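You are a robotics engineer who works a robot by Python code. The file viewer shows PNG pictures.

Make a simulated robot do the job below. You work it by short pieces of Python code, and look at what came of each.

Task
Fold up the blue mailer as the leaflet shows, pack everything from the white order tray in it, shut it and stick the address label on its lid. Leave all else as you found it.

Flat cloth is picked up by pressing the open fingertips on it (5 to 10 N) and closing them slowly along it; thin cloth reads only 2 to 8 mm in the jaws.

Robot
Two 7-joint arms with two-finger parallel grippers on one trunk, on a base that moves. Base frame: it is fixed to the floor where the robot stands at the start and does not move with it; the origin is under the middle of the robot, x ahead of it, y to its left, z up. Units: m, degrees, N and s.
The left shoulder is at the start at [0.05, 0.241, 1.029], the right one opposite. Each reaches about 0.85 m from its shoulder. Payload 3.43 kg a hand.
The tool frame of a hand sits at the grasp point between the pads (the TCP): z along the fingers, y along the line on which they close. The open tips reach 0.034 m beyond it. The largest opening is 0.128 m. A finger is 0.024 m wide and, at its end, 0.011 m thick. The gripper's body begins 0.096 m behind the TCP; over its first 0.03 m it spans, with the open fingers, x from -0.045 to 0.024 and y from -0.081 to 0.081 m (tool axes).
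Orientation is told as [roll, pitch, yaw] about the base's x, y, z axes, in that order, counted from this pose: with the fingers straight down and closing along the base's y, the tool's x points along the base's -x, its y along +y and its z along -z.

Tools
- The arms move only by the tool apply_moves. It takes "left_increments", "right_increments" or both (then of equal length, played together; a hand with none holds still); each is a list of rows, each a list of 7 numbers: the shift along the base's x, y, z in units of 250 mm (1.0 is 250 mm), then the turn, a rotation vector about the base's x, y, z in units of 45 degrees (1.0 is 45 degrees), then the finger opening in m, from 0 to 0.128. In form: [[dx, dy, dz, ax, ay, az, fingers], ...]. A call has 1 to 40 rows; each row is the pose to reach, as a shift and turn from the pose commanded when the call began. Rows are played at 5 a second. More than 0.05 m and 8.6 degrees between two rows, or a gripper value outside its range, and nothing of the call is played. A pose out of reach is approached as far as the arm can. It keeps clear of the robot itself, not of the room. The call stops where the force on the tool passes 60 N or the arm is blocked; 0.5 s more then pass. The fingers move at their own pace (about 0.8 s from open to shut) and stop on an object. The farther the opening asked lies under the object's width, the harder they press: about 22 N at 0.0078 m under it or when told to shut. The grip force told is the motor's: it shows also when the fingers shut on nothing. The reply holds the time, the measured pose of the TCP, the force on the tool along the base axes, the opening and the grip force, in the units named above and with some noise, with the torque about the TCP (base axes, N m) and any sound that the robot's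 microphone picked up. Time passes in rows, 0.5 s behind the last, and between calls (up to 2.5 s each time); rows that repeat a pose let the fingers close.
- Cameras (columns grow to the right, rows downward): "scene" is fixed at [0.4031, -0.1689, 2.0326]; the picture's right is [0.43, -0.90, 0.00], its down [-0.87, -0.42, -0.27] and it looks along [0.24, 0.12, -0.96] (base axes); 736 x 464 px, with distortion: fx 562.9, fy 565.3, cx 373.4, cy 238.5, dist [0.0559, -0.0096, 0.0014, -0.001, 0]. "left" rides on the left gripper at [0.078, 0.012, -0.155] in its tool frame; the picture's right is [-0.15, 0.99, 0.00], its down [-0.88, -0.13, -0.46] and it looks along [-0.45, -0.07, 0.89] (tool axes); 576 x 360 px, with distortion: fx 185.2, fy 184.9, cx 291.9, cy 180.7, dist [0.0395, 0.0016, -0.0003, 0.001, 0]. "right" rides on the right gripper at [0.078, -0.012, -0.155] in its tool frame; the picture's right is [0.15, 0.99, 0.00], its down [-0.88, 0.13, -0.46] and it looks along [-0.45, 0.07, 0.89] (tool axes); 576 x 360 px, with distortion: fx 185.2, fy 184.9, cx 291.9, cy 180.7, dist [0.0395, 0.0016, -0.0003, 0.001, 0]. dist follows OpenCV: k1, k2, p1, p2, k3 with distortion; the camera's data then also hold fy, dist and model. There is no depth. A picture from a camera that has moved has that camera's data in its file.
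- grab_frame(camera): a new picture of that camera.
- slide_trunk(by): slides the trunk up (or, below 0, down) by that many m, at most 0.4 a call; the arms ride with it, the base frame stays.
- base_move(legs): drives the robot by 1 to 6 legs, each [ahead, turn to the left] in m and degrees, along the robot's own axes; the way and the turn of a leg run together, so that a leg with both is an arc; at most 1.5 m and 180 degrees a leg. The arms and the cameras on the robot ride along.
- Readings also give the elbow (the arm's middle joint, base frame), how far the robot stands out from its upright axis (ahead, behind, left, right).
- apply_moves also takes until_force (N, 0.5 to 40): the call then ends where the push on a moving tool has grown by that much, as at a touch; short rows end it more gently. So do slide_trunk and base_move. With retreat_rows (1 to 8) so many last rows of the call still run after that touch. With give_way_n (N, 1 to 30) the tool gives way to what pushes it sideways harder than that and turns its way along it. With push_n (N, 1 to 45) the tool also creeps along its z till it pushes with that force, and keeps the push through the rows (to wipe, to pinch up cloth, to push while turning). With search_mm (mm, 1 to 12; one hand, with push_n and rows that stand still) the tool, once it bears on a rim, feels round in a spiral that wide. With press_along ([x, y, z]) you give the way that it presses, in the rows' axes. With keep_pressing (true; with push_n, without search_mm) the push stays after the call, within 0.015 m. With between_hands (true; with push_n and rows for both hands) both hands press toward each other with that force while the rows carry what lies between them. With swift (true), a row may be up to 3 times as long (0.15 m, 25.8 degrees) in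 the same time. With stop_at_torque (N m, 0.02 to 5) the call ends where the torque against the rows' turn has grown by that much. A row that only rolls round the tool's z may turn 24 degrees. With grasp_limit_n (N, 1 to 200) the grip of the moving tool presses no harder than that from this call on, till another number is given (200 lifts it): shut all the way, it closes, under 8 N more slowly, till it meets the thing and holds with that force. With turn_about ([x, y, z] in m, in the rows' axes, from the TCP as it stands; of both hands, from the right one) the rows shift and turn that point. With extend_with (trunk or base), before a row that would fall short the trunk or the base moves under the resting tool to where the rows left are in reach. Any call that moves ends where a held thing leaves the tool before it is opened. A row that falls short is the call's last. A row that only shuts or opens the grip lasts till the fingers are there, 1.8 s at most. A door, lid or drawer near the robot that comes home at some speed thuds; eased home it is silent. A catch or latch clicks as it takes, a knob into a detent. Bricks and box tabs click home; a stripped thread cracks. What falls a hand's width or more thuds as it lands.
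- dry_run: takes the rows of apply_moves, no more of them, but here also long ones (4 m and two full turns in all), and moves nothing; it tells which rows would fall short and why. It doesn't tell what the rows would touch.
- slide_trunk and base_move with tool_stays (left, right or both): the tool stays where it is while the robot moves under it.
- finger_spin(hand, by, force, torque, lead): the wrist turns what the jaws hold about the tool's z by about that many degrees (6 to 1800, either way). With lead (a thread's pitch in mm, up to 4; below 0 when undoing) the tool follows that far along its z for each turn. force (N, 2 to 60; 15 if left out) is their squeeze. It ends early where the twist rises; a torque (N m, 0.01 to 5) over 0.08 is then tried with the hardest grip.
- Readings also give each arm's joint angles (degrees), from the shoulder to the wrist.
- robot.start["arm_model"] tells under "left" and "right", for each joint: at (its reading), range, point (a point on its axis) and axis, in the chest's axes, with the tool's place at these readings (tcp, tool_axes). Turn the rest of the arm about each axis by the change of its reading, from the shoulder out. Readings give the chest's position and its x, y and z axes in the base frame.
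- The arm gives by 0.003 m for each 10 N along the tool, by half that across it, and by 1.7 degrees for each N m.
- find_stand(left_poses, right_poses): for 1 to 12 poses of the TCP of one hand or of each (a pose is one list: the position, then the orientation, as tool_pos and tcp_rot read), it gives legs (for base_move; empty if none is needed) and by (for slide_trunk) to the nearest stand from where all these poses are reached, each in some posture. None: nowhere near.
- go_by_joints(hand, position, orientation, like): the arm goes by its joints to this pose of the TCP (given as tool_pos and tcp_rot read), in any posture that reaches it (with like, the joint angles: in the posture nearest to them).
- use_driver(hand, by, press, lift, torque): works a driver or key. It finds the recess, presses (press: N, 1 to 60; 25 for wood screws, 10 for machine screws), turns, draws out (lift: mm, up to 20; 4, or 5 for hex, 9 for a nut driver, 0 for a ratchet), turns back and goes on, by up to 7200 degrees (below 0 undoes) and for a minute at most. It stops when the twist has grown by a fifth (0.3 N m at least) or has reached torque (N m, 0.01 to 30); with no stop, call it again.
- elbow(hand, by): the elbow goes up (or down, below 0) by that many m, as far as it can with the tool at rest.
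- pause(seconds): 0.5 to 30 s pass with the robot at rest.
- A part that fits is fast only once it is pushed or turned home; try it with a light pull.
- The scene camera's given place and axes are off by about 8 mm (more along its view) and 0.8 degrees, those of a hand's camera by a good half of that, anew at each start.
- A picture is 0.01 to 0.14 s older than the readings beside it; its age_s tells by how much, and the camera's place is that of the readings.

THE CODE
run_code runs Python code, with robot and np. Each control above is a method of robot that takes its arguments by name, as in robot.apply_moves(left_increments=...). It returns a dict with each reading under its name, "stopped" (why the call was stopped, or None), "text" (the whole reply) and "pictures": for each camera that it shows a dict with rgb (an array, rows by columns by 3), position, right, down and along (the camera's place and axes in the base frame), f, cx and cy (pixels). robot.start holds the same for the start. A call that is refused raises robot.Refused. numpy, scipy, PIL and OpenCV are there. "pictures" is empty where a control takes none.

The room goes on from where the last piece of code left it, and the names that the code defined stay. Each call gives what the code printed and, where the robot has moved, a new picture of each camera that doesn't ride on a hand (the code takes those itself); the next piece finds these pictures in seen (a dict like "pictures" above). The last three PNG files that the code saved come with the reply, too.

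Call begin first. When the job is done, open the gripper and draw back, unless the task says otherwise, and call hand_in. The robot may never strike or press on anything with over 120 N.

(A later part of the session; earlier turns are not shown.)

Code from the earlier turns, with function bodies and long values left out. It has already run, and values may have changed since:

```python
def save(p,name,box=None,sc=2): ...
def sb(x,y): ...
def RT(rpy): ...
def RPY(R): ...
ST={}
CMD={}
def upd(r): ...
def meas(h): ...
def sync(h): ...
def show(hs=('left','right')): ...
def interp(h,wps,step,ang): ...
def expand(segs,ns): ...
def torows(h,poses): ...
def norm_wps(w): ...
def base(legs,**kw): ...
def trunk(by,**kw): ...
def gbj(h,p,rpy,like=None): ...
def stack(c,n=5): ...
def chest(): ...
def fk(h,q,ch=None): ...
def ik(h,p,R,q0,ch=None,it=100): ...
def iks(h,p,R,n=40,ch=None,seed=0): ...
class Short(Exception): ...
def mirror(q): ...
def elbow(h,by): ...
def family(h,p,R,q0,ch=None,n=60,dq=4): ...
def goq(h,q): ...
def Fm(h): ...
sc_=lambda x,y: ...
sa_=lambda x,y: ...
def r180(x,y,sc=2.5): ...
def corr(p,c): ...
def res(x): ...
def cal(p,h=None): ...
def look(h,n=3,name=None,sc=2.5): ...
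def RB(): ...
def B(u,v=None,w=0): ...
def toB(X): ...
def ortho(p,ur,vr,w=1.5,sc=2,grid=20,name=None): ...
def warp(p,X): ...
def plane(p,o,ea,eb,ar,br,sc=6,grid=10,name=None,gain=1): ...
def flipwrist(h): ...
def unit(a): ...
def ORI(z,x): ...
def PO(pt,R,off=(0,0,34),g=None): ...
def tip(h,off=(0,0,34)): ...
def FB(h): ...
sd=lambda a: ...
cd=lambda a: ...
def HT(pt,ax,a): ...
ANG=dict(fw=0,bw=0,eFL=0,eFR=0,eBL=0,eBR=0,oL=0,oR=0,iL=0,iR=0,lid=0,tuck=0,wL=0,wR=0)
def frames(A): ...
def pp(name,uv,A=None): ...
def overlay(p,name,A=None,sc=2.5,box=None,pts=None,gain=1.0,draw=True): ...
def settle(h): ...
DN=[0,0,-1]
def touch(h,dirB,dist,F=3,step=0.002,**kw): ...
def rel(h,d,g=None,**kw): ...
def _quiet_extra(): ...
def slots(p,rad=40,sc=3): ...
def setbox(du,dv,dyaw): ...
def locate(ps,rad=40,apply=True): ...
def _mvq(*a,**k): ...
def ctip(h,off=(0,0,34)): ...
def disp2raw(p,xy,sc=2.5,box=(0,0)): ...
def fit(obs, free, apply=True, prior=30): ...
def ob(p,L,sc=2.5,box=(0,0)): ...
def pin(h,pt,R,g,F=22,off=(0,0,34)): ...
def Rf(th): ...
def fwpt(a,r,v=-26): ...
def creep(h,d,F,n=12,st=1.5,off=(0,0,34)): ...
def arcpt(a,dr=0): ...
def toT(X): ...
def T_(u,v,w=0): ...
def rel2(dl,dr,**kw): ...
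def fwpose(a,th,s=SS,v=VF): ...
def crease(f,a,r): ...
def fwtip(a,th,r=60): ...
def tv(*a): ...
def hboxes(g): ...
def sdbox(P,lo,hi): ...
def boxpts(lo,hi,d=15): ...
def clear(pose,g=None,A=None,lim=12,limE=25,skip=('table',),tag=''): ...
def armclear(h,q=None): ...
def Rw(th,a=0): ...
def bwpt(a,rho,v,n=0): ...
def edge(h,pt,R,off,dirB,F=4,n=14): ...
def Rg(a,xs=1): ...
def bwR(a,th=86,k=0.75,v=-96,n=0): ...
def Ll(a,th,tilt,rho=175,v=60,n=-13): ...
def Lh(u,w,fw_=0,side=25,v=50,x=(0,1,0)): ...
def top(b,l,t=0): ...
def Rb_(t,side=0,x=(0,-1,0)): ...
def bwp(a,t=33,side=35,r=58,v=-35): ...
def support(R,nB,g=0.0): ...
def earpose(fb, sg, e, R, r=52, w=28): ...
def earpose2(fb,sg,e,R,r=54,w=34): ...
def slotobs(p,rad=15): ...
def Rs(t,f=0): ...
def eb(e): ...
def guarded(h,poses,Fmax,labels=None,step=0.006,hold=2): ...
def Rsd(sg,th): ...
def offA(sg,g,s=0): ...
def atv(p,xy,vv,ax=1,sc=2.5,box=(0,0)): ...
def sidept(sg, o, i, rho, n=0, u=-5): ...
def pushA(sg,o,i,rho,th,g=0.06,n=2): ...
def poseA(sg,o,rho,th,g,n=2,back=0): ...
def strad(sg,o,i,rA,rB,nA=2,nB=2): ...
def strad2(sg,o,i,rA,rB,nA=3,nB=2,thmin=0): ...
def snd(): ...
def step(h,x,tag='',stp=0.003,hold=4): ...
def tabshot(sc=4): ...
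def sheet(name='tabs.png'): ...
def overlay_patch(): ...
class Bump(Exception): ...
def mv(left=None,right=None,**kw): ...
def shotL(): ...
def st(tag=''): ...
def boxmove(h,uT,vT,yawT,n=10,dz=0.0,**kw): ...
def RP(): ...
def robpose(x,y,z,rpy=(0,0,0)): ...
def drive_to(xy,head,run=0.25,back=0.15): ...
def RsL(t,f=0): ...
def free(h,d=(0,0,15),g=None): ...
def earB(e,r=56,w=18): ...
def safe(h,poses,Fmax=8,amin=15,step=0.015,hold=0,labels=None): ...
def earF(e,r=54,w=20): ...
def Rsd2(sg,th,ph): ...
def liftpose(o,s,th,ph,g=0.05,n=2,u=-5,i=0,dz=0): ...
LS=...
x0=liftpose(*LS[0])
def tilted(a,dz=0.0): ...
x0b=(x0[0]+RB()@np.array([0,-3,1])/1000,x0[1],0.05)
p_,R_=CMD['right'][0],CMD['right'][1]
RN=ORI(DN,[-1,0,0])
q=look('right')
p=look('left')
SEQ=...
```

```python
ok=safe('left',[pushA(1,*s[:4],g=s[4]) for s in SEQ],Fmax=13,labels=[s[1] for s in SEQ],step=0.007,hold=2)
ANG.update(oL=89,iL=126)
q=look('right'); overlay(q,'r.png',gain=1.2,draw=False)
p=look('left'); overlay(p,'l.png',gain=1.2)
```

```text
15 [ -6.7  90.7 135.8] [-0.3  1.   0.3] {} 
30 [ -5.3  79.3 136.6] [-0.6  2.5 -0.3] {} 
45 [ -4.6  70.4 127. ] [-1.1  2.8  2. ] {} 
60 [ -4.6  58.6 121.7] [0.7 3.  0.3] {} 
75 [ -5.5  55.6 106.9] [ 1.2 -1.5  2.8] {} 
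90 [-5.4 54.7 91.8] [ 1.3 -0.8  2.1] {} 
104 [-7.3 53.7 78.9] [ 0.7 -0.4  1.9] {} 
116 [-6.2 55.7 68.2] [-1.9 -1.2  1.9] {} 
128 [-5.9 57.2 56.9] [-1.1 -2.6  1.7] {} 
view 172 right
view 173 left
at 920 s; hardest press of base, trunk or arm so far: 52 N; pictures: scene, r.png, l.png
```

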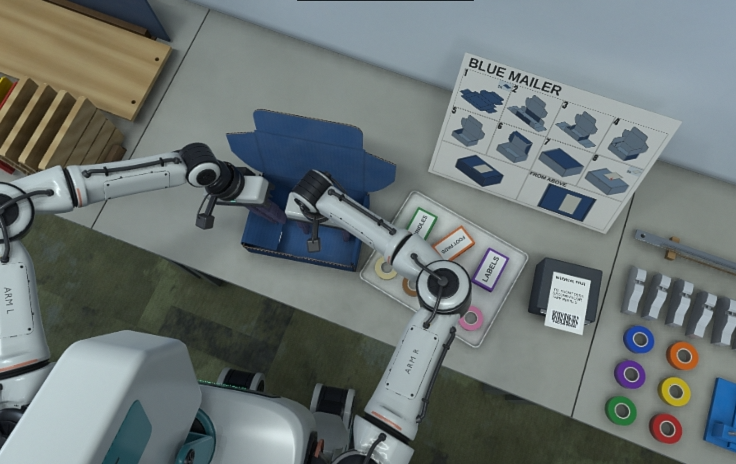

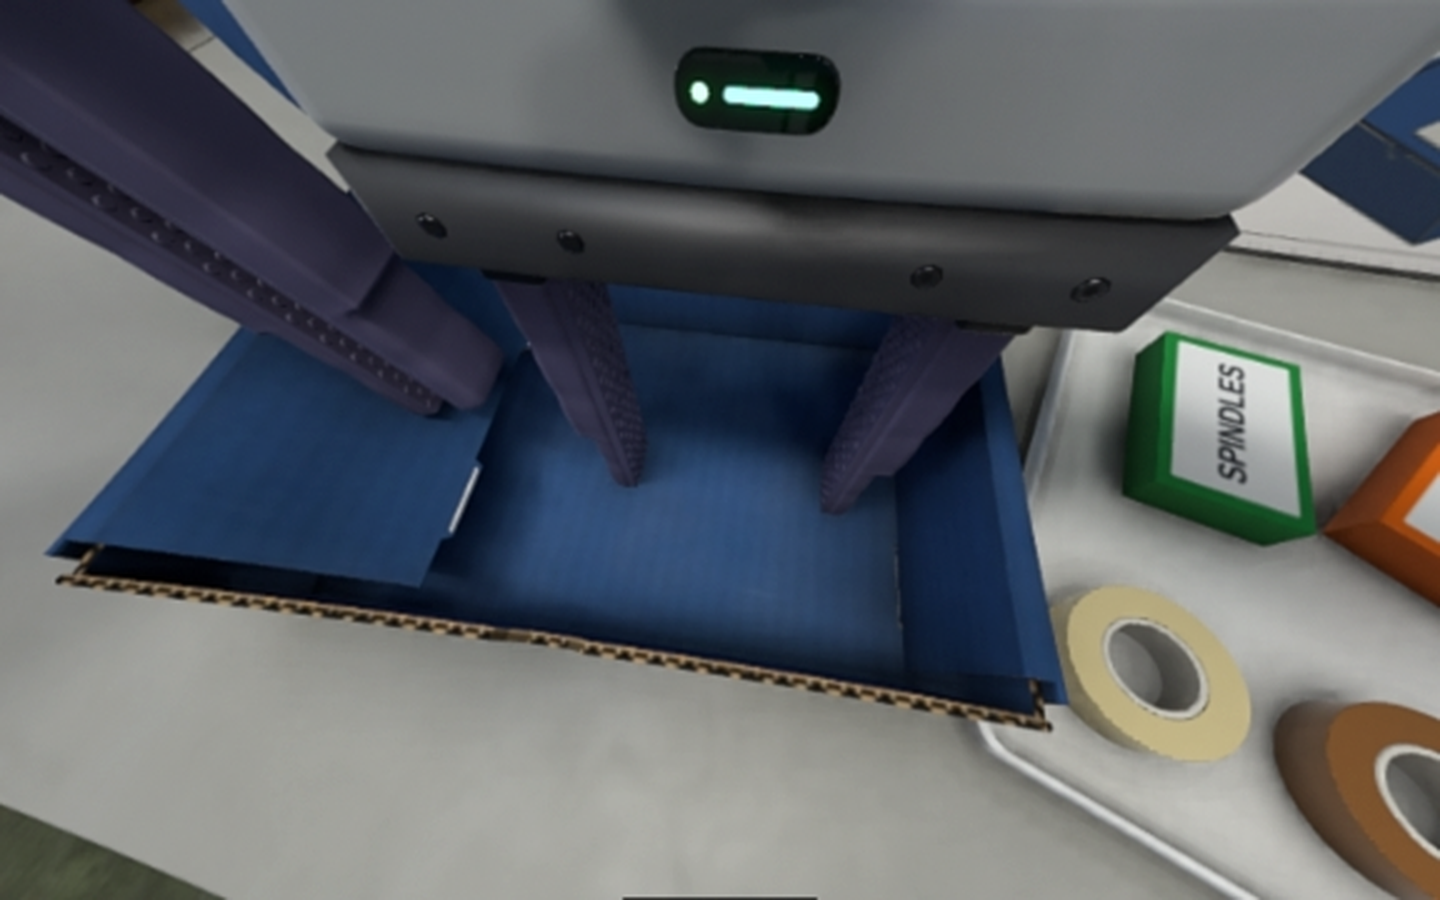

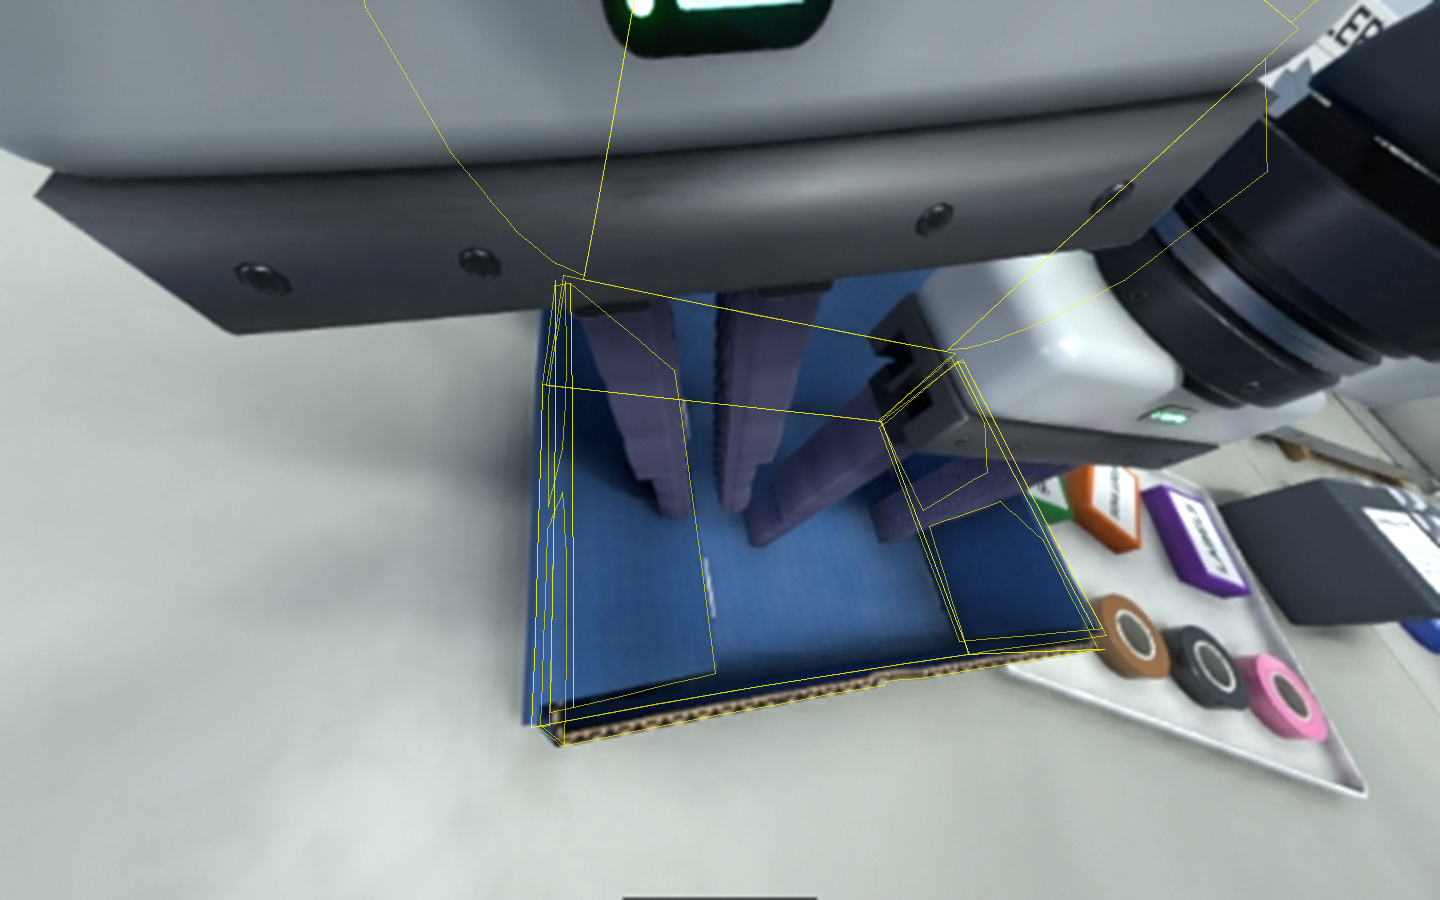

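```python
seq=[(90,115),(88,100),(82,90),(74,80),(66,72),(58,62),(52,52)]
safe('left',[pushA(1,o,i,128,22,g=0.012) for o,i in seq],Fmax=12,labels=seq,step=0.01,hold=0)
rel('left',[0,0,25],quiet=True,hold=1)
ANG.update(oL=56,iL=68)
p=look('left'); overlay(p,'l0.png',gain=1.2)
P0=poseA(1,53,55,55,0.105,n=10,back=65); P1=poseA(1,53,55,55,0.105,n=10)
up=(CMD['left'][0]+RB()@np.array([0,0.04,0.02]),None,0.012); Pm=(P0[0]+np.array([0,0,0.05]),P0[1],0.105)
for t,x in(('Pm',Pm),('P0',P0),('P1',P1)): clear(x,tag=t,limE=35)
mv(left=[up,Pm,P0,P1],dry=True)
```

```text
(90, 115) [-5.4 52.1 67. ] [1.  0.3 1.8] {} 
(88, 100) [-9.4 53.1 79.9] [1.2 0.8 1.7] {} 
(82, 90) [-6.4 61.1 96. ] [-1.3 -0.6  1.3] {} 
(74, 80) [ -6.   89.6 104. ] [-1.2 -0.5  0.8] {} 
(66, 72) [ -6.9 108.6 111. ] [-0.5 -0.4  2.2] {} 
(58, 62) [ -7.4 131.3 113.6] [-0.8 -0.1  0.2] {} 
(52, 52) [ -5.3 152.2 114.9] [ 0.9 -1.1  0.2] {} 
view 174 left
Pm {}
P0 {}
P1 {'f-/iL': 9}
dry 12 every row is in reach
at 929 s; hardest press of base, trunk or arm so far: 52 N; pictures: scene, l0.png
```

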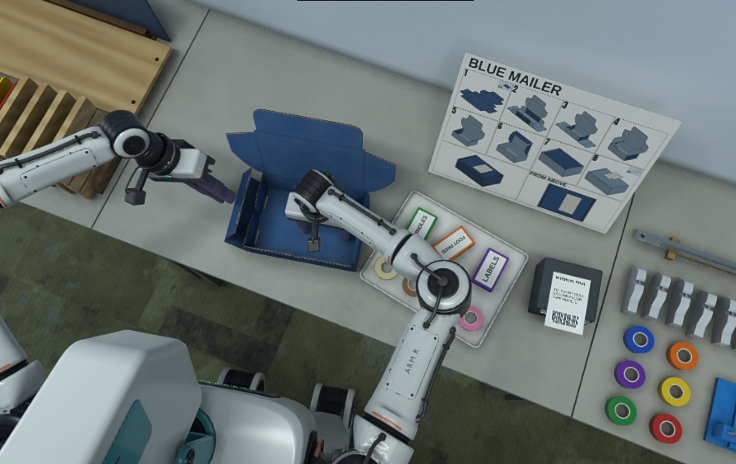

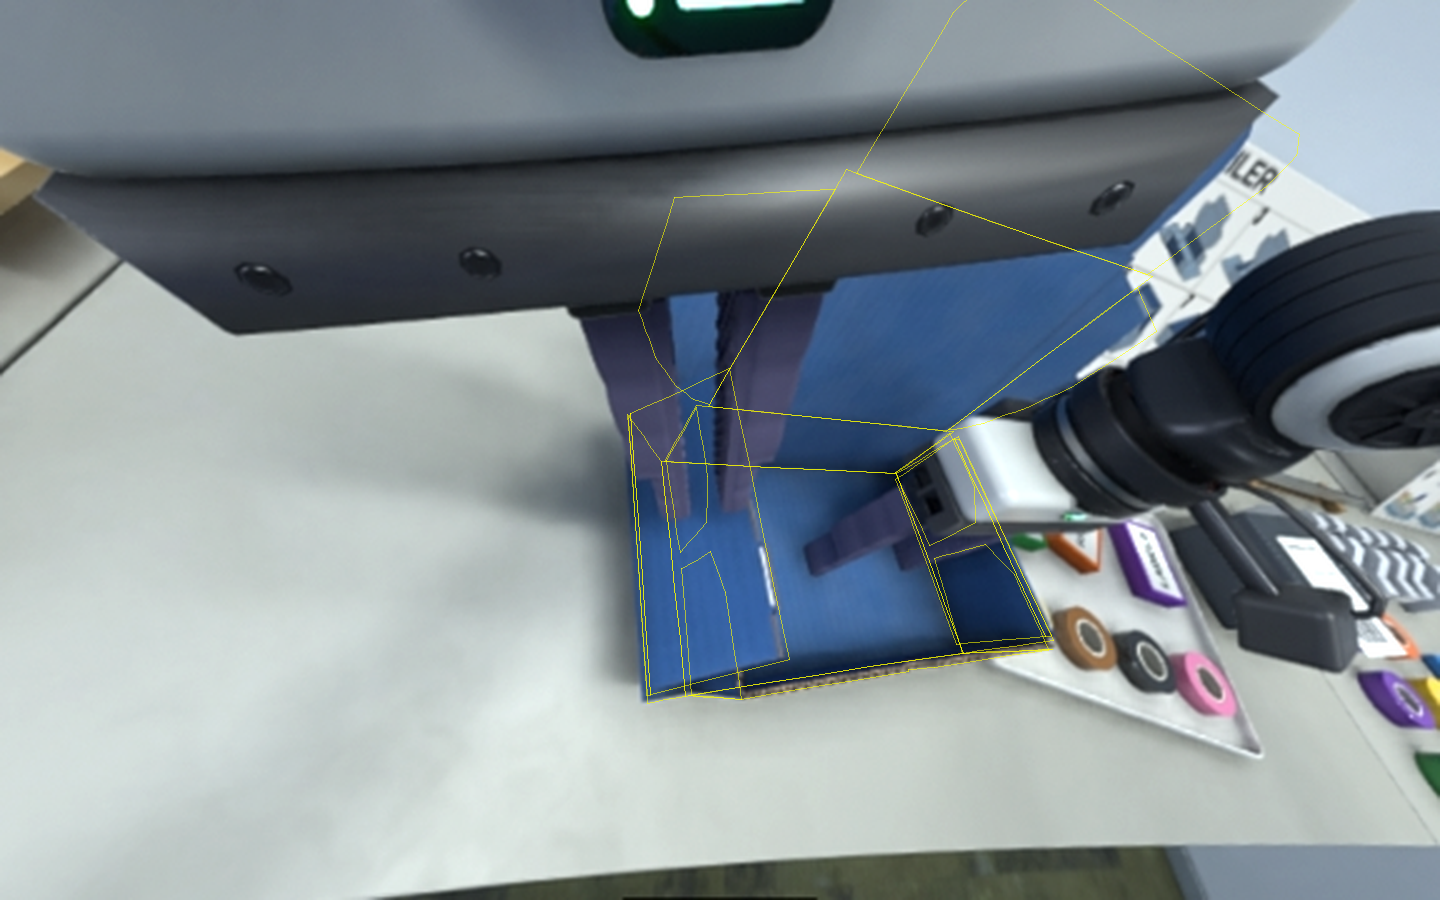

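```python
ok=safe('left',[up,Pm,(P0[0],P0[1],0.105)],step=0.025,amin=20) and safe('left',[P1],step=0.012,hold=1)
seq=[(58,55,0.105),(68,52,0.105),(78,49,0.10),(85,47,0.09),(90,46,0.08)]
ok=ok and safe('left',[poseA(1,o,55,th,g,n=3) for o,th,g in seq],Fmax=12,labels=seq,step=0.008,hold=2)
if ok:
    seq=[(90,62,55,132),(90,78,54,131),(90,97,49,130),(90,115,43,130),(90,130,38,130),(90,145,33,130),(90,155,30,130)]
    for s in seq:
        x=strad2(1,*s,nA=3.5)
        for k in range(2):
            r=mv(left=[x],step=0.008,ang=4,hold=3,quiet=True)
            if not r['stopped']: break
        f=FB('left'); print(s,tip('left').round(1),f.round(1),round(x[2],4),ST['left_width'],ST['left_finger_force'],snd())
        if np.linalg.norm(f)>14: print('GUARD'); break
    ANG.update(oL=90,iL=s[1])
q=look('right'); overlay(q,'r.png',gain=1.2,draw=False)
p=look('left'); overlay(p,'l.png',gain=1.2,draw=False)
```

```text
0 [ -8.4 193.2 160. ] [-0.  -0.5 -0.2] {} 
1 [ -5.7 184.2 169.2] [-0.1 -0.2  0.9] {} 
2 [ -6.5 184.5 120.1] [-0.2  0.5 -0.1] {} 
0 [ -5.9 131.2  82.8] [-0.1  0.4  0.2] {} 
(58, 55, 0.105) [ -4.4 121.2  90.5] [-0.3 -0.1 -0. ] {} 
(68, 52, 0.105) [ -5.9 110.6  94.1] [ 0.2  0.3 -0.3] {} 
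(78, 49, 0.1) [ -5.9 100.3  91. ] [-0.1  0.8 -0.3] {} 
(85, 47, 0.09) [-7.8 97.6 90.4] [ 0.2  1.  -0.3] {} 
(90, 46, 0.08) [-8.2 94.  84.2] [-0.5  1.3 -0.3] {} 
(90, 62, 55, 132) [-7.2 97.2 81.2] [0.4 1.2 0.4] 0.072 0.0724 0.6 []
(90, 78, 54, 131) [-7.5 93.7 75.6] [0.2 0.7 0.2] 0.0679 0.0682 0.3 []
(90, 97, 49, 130) [-5.7 93.5 63.6] [-0.1 -0.   0.7] 0.063 0.0634 0.0 []
(90, 115, 43, 130) [-7.2 95.9 53.5] [ 0.3 -0.2  1. ] 0.0567 0.0564 0.4 []
(90, 130, 38, 130) [-6.3 98.9 44.3] [-0.3 -0.4  2.3] 0.0492 0.0493 0.3 []
(90, 145, 33, 130) [ -6.3 102.   38.1] [-0.3 -1.2  2.2] 0.0397 0.0398 0.8 []
(90, 155, 30, 130) [ -7.4 104.7  31.8] [-0.9 -1.6  1.9] 0.0323 0.0326 1.2 []
view 175 right
view 176 left
at 948 s; hardest press of base, trunk or arm so far: 52 N; pictures: scene, r.png, l.png
```

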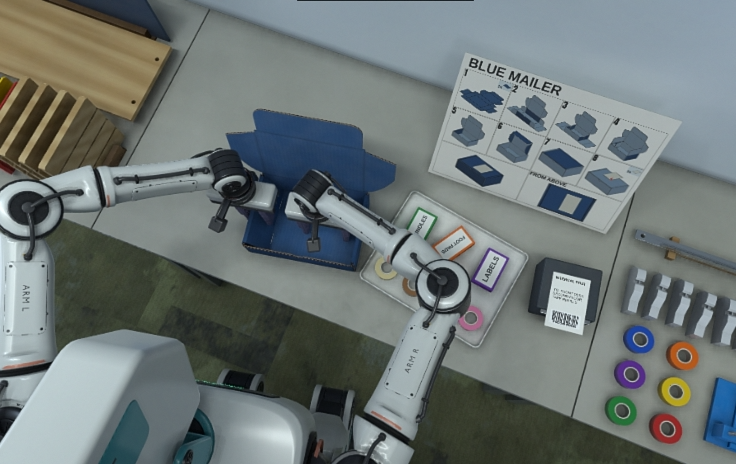

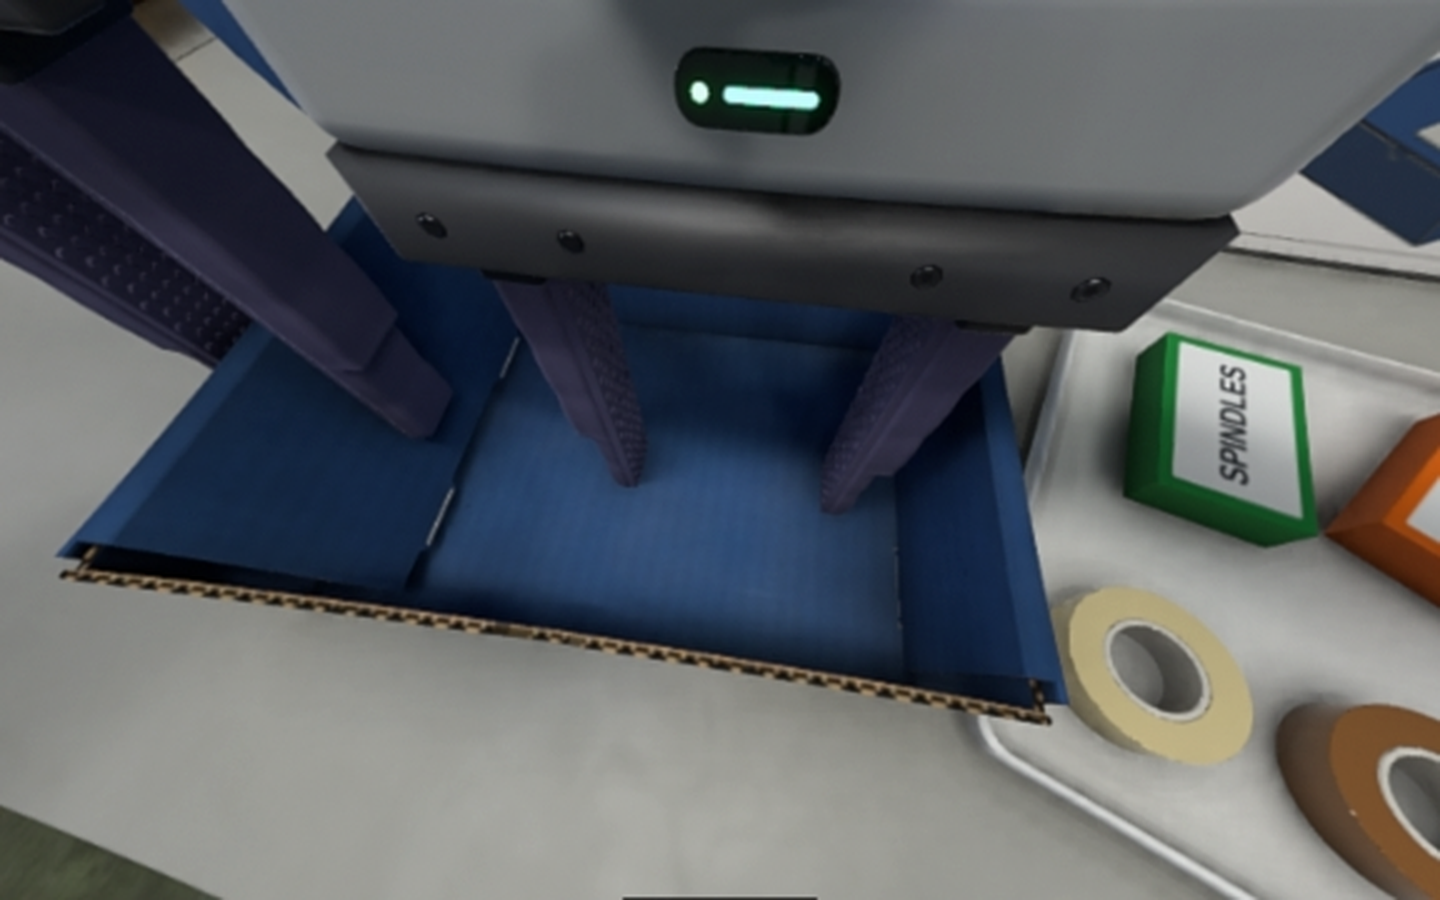

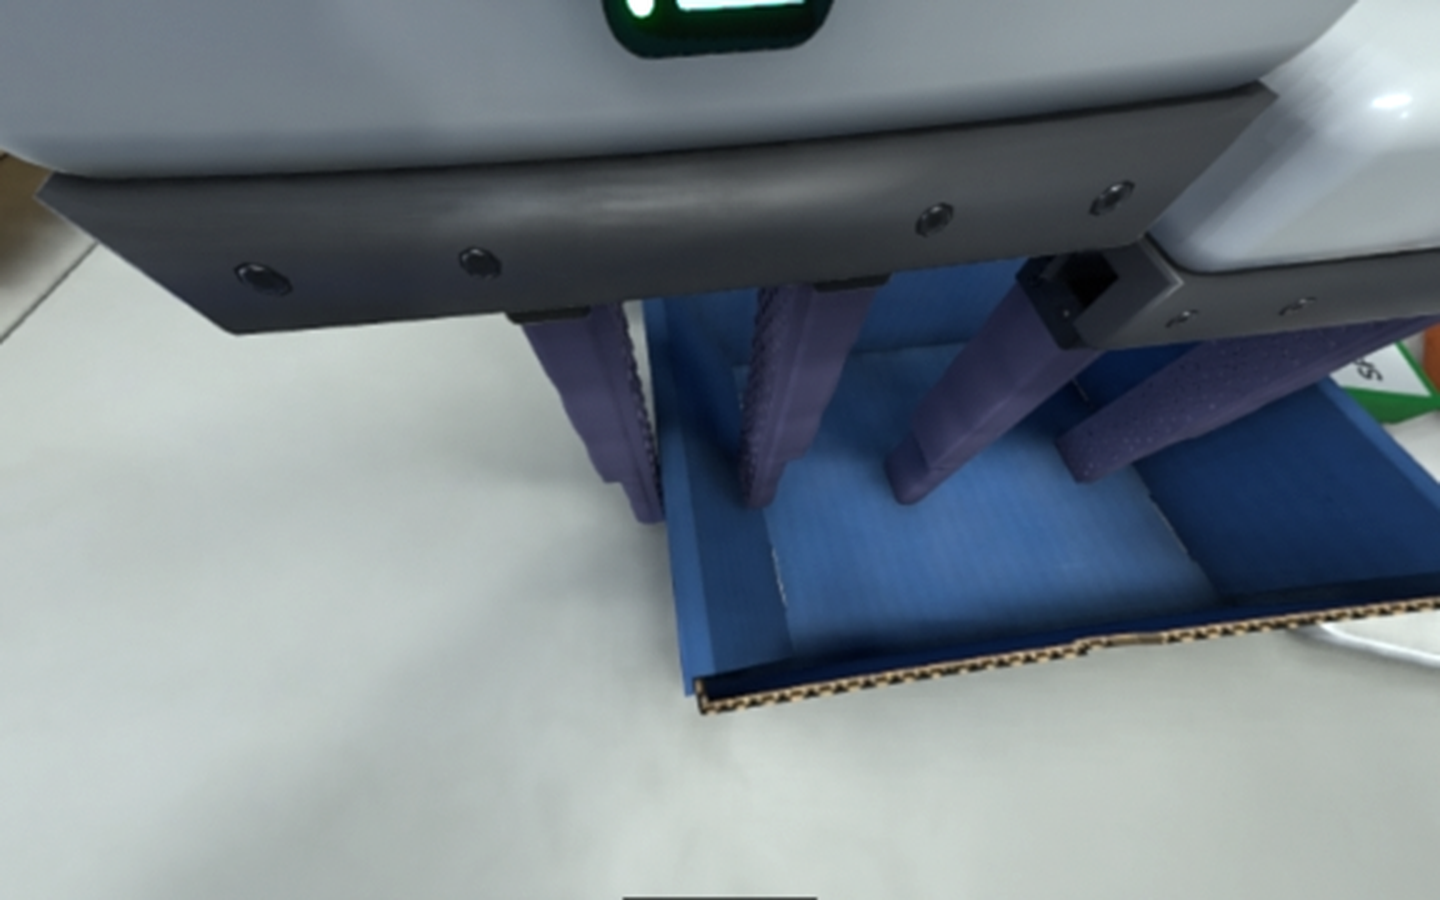

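```python
Rv=Rsd(1,0)
ims=[]
def tabshotR(sc=6):
    p=look('right',n=4); ims.append(overlay(p,'r2.png',sc=sc,box=(120,125,200,235),draw=False,gain=2.6))
for vc,w,g in [(110,27,0.025),(113,25,0.018),(115,24,0.013),(116.5,24,0.008),(117,24,0.0)]:
    f=step('left',PO([-5,vc,w],Rv,g=g),vc,stp=0.004); tabshotR(4)
    if np.linalg.norm(f)>16: print('GUARD'); break
sheet()
```

```text
110 [ -4.9 109.3  28.7] [ 0.  -0.1  3.2] [0.0, 0.0, 0.01] 0.0259 1.7 []
view 177 right
113 [ -5.9 109.8  27.8] [-1.5 -1.   5. ] [-0.5, -0.05, -0.02] 0.0232 12.8 []
view 178 right
115 [ -5.9 110.2  28. ] [-0.5 -3.9  4.5] [-0.52, -0.11, 0.0] 0.0223 19.3 []
view 179 right
116.5 [ -6.7 111.7  28.1] [-0.1 -6.1  4.1] [-0.55, -0.01, -0.01] 0.0218 18.8 []
view 180 right
117 [ -6.6 111.9  28.1] [ 1.9 -6.2  6.1] [-0.56, -0.07, 0.0] 0.0218 18.8 []
view 181 right
at 954 s; hardest press of base, trunk or arm so far: 52 N; pictures: scene, r2.png, tabs.png
```

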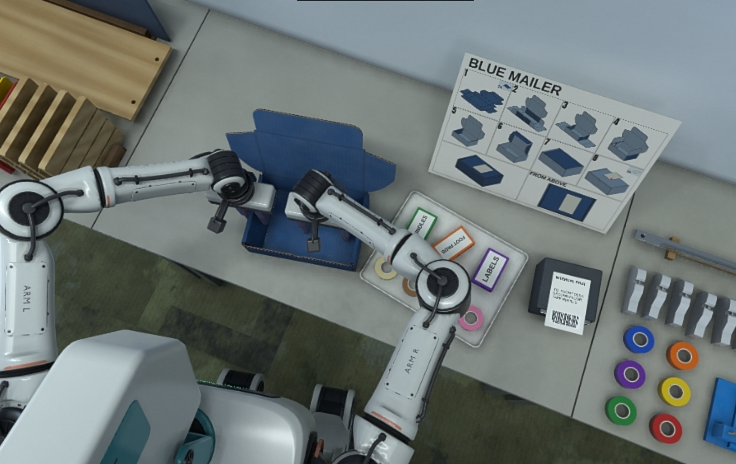

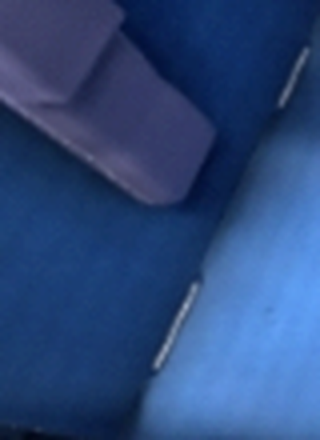

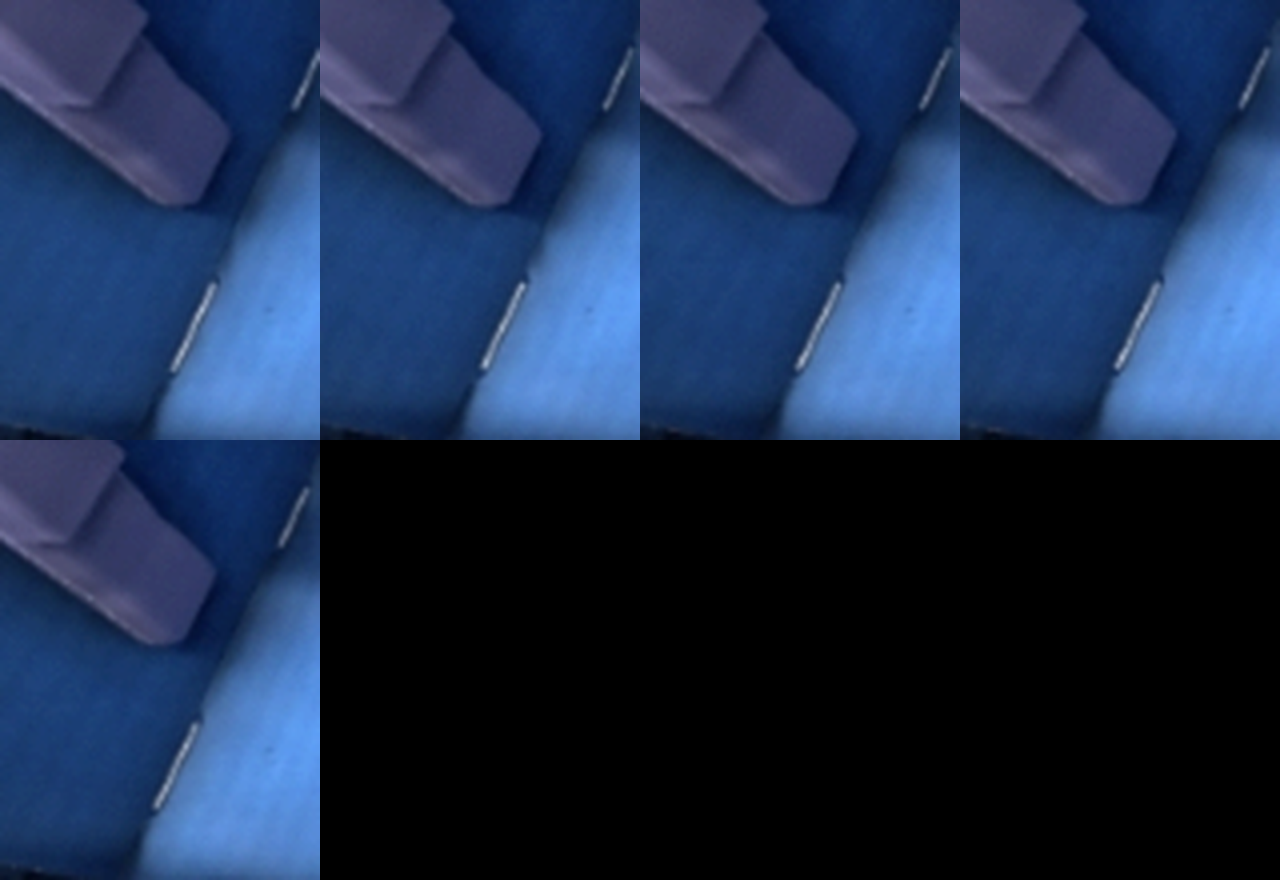

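```python
ims=[]
step('left',PO([-5,111,27],Rv,g=0.036),'open')
step('left',PO([-5,110,13],Rv,g=0.036),'low'); tabshotR(4)
vc=110; w=13
while vc<138:
    vc+=3; w+=0.5 if vc>114 else 0
    f=step('left',PO([-5,vc,w],Rv,g=0.036),vc,stp=0.002,hold=2)
    if vc%2==0: tabshotR(4)
    if -f[1]>13 or snd(): break
tabshotR(4); sheet(); print(FB('right'),tip('right'))
```

```text
open [ -8.2 112.3  26.6] [-0.5 -1.2  0. ] [-0.06, -0.04, 0.0] 0.0361 0.2 []
low [ -6.8 109.2  12.9] [ 0.2 -0.7  0.8] [-0.01, 0.02, 0.01] 0.0359 0.1 []
view 182 right
113 [ -5.4 113.1  13.3] [-0.1 -1.3 -0.2] [-0.05, -0.03, -0.01] 0.0359 0.8 []
116 [ -6.9 112.6  14.7] [ 1.  -4.6 -0.4] [-0.14, -0.06, 0.02] 0.0369 2.6 []
view 183 right
119 [ -5.7 114.2  14.1] [ 0.4 -8.5 -0.4] [-0.22, -0.08, 0.01] 0.0375 4.0 []
122 [ -6.  117.   16.1] [ 0.9 -7.9 -0.5] [-0.22, -0.13, 0.03] 0.0375 4.1 []
view 184 right
125 [ -5.7 120.   16.5] [-0.6 -9.5 -0.6] [-0.25, -0.1, 0.0] 0.038 4.9 []
128 [ -6.2 121.1  16. ] [  2.3 -11.9  -1.1] [-0.34, -0.15, 0.03] 0.0384 5.9 []
view 185 right
131 [ -6.4 125.2  17.4] [  0.  -10.1  -1.1] [-0.27, -0.11, 0.01] 0.0376 5.0 []
134 [ -5.8 125.3  17.6] [ -0.3 -13.   -1.2] [-0.37, -0.08, 0.03] 0.0385 6.2 []
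view 186 right
137 [ -7.3 128.2  17.5] [  0.5 -12.9  -1. ] [-0.38, -0.09, 0.05] 0.0385 6.0 []
140 [ -5.1 131.6  15.7] [  1.7 -13.2  -3.6] [-0.33, -0.15, 0.11] 0.0389 6.7 []
view 187 right
view 188 right
[-3.0878  3.1715 30.55  ] [ -1.3306 -37.3902   4.1003]
at 967 s; hardest press of base, trunk or arm so far: 52 N; pictures: scene, r2.png, tabs.png
```

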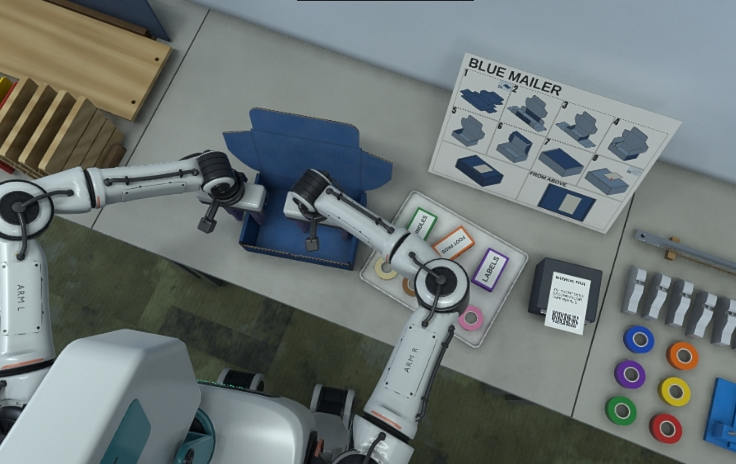

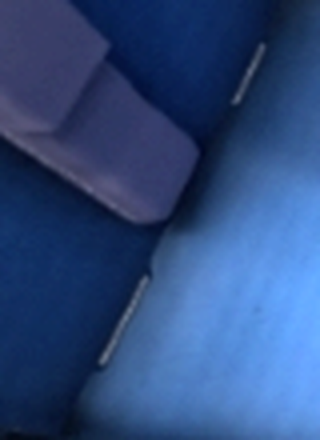

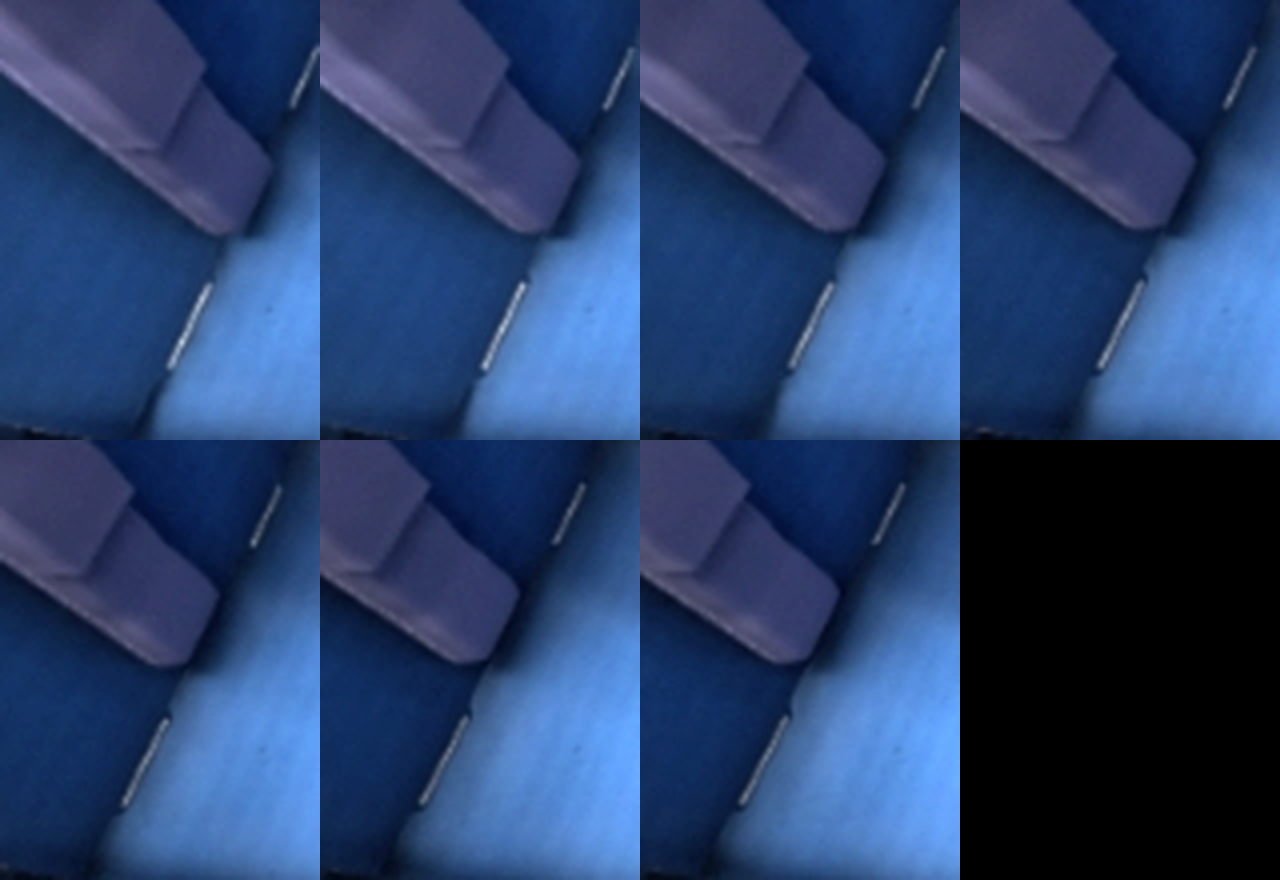

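```python
step('left',PO([-5,130,16],Rv,g=0.036),'relax'); step('left',PO([-5,126,13],Rv,g=0.036),'relax')
p=look('left'); q=look('right')
setbox(0,10,0); ANG.update(oL=88,iL=170)
overlay(p,'l.png',gain=1.3); overlay(q,'r.png',gain=1.5)
```

```text
relax [ -7.7 129.4  15.7] [ 0.3 -0.9  0.7] [0.01, -0.01, -0.02] 0.0362 0.6 []
relax [ -6.5 126.2  12.8] [ 0.4  0.  -0.1] [-0.02, 0.0, 0.01] 0.0362 0.1 []
view 189 left
view 190 right
box [0.6729 0.1461 0.8   ] 14.91 moved 0 10 0
at 970 s; hardest press of base, trunk or arm so far: 52 N; pictures: scene, l.png, r.png
```

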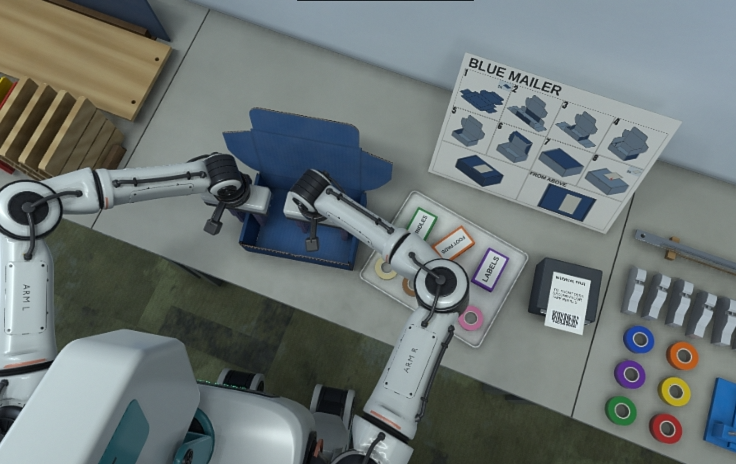

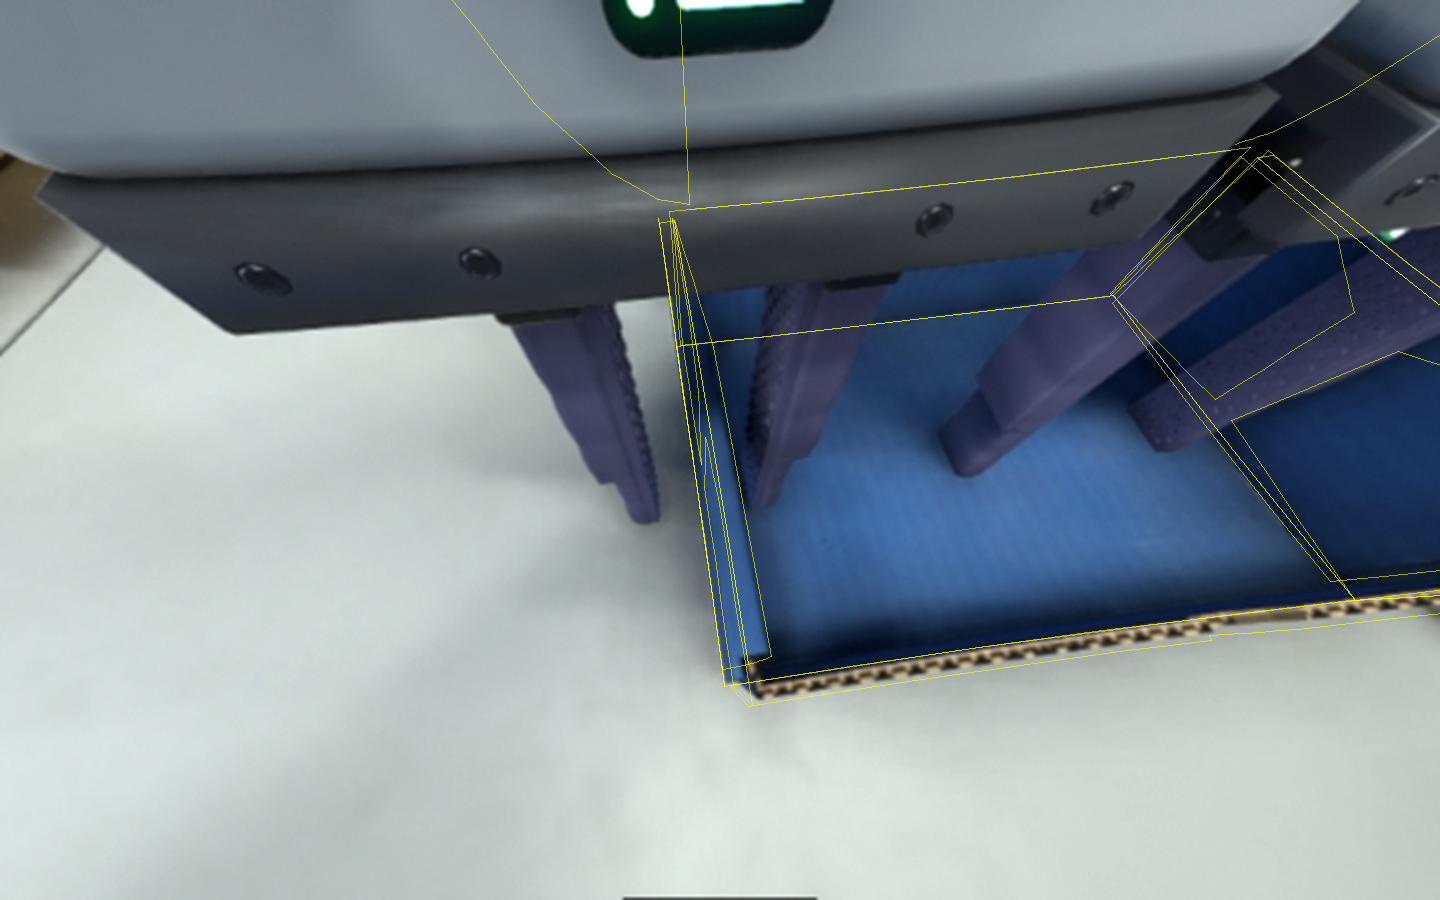

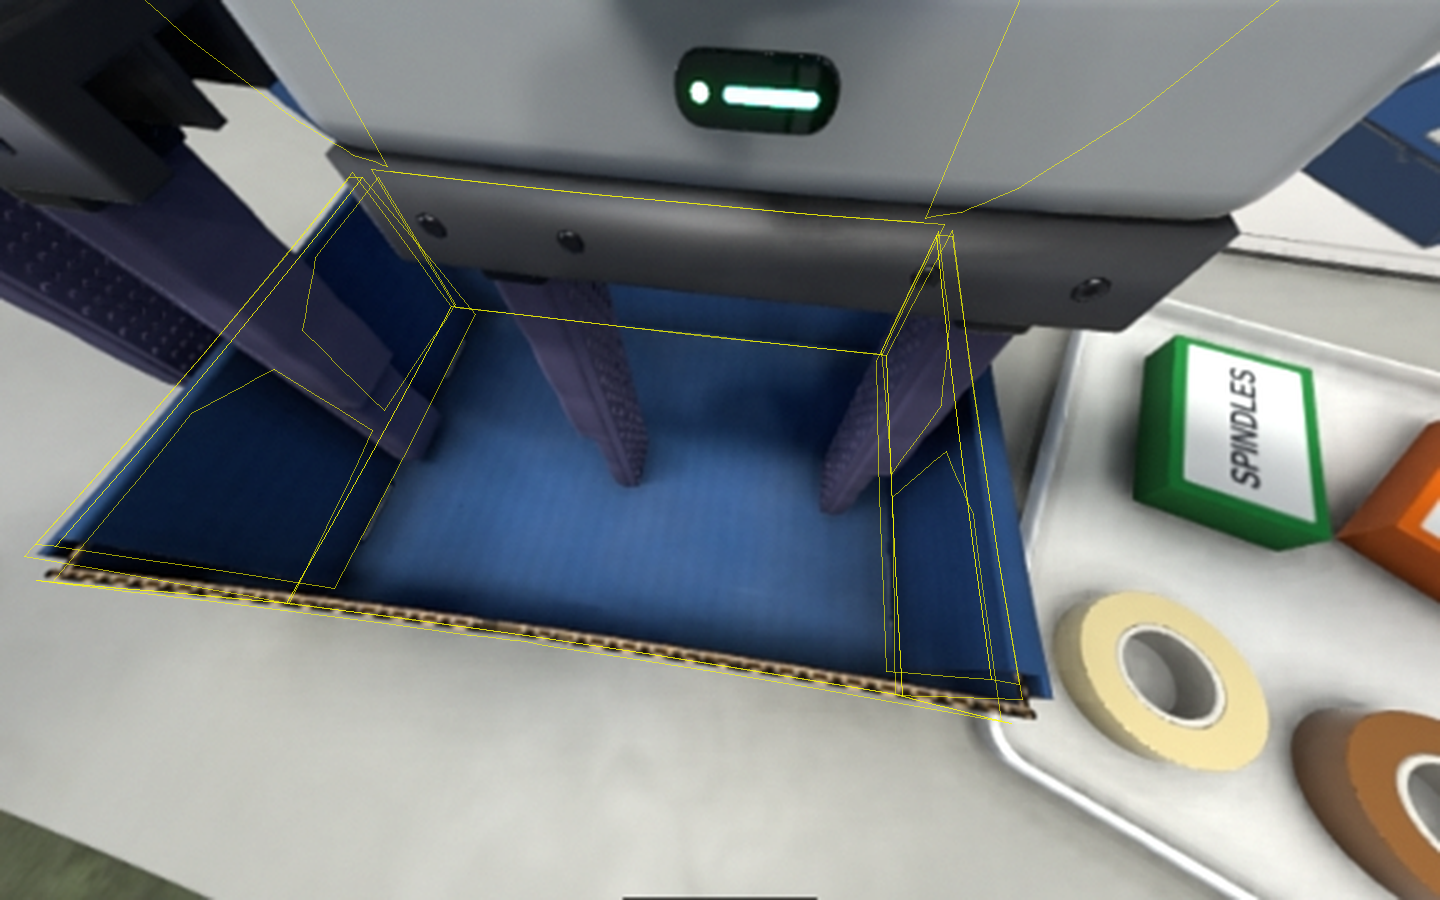

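```python
setbox(1,-3,0); Rv=Rsd(1,0)
ims=[]
step('left',PO([-5,114,8],Rv,g=0.028),'low')
step('left',PO([-5,113.5,8],Rv,g=0.016),'touch')
w=8
for k in range(7):
    wd=ST['left_width']*1000
    f=step('left',PO([-5,122.5-min(wd,18)/2+1,w],Rv,g=0.0),k,stp=0.002,hold=4); tabshotR(4)
    if snd() or ST['left_width']<0.0095: break
    if f[2]>-9: w+=1.5
sheet()
```

```text
box [0.6746 0.1435 0.8   ] 14.91 moved 1 -3 0
low [ -5.3 114.8   8.6] [0.1 0.  0.1] [0.02, 0.02, 0.0] 0.0282 0.1 []
touch [ -5.3 113.8   7.3] [ 1.6 -2.9 -0.1] [-0.16, -0.01, 0.01] 0.0177 2.7 []
0 [ -7.  116.    7.4] [1.  2.  1.4] [0.0, 0.06, 0.01] 0.0088 18.6 []
view 191 right
at 974 s; hardest press of base, trunk or arm so far: 52 N; pictures: scene, r2.png, tabs.png
```

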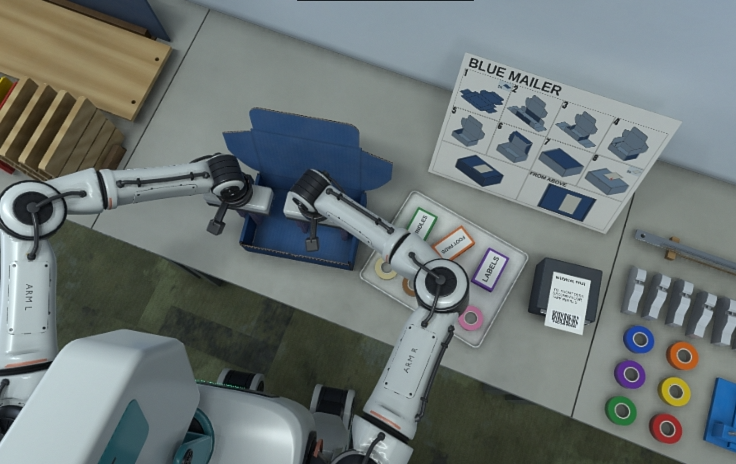

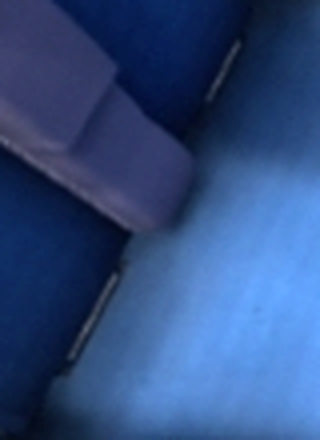

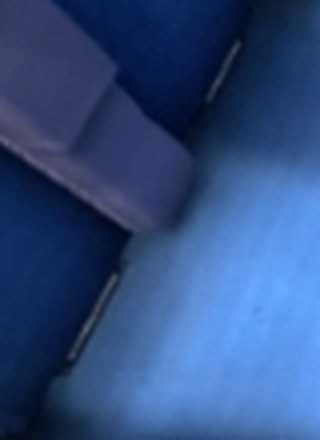

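```python
ims=[]
step('left',PO([-6,116,7],Rv,g=0.0),'c')
step('left',PO([-6,116,7],Rv,g=0.008),'c'); tabshotR(4)
step('left',PO([-6,118.5,7],Rv,g=0.0135),'B only'); step('left',PO([-6,120,5.5],Rv,g=0.0135),'B only'); tabshotR(4)
step('left',PO([-6,117,7],Rv,g=0.0135),'off'); step('left',PO([-6,116,8],Rv,g=0.026),'open'); tabshotR(4)
mv(left=[PO([-5,116,100],Rv,g=0.026)],step=0.02,quiet=True); print(snd()); mv(left=[PO([-5,117,110],Rv,g=0.0)],hold=3,quiet=True); tabshotR(4)
sheet()
RR48=Rsd(-1,48); offR=(0,11,34)
ANG.update(oL=90,iL=180)
for v,w in [(40,60),(90,30),(112,23)]:
    x=PO([-5,v,w],RR48,offR,g=0.0); clear(x,tag=str(v),lim=15)
mv(right=[PO([-5,-45,100],RN,g=0.0),PO([-5,50,90],RR48,offR,g=0.0),PO([-5,112,23],RR48,offR,g=0.0)],dry=True)
```

```text
c [ -6.9 116.1   7.4] [3.5 1.7 1.5] [0.0, 0.06, 0.03] 0.0088 19.2 []
c [ -6.2 115.9   7.7] [2.4 1.4 2.2] [0.01, 0.05, 0.05] 0.0094 3.3 []
view 192 right
extra {'heard': 'click, click'}
B only [ -8.5 117.9   5.9] [ 0.3 -0.7  0.1] [-0.06, -0.02, 0.02] 0.0135 0.7 ['heard: click, click']
B only [ -7.2 118.8   5.5] [ 0.8 -2.7  1.1] [-0.03, 0.01, 0.01] 0.0142 1.6 []
view 193 right
off [ -8.3 115.7   5.8] [0.3 0.1 0.1] [0.01, 0.0, 0.01] 0.0135 0.0 []
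open [ -6.2 115.1   9. ] [-0.2 -0.1 -0. ] [0.02, -0.02, 0.01] 0.0264 0.1 []
view 194 right
[]
view 195 right
40 {'body/oR': 15, 'body/sR': 12, 'body/iR': 12}
90 {'f-/base': 13}
112 {'f+/base': 14, 'f-/base': 6, 'f+/eFL': 5, 'f-/eFL': 12, 'f+/eBL': 5, 'f-/eBL': 12, 'f+/oL': 8, 'f+/iL': 3, 'f-/iL': 9}
dry 15 every row is in reach
at 984 s; hardest press of base, trunk or arm so far: 52 N; pictures: scene, r2.png, tabs.png
```

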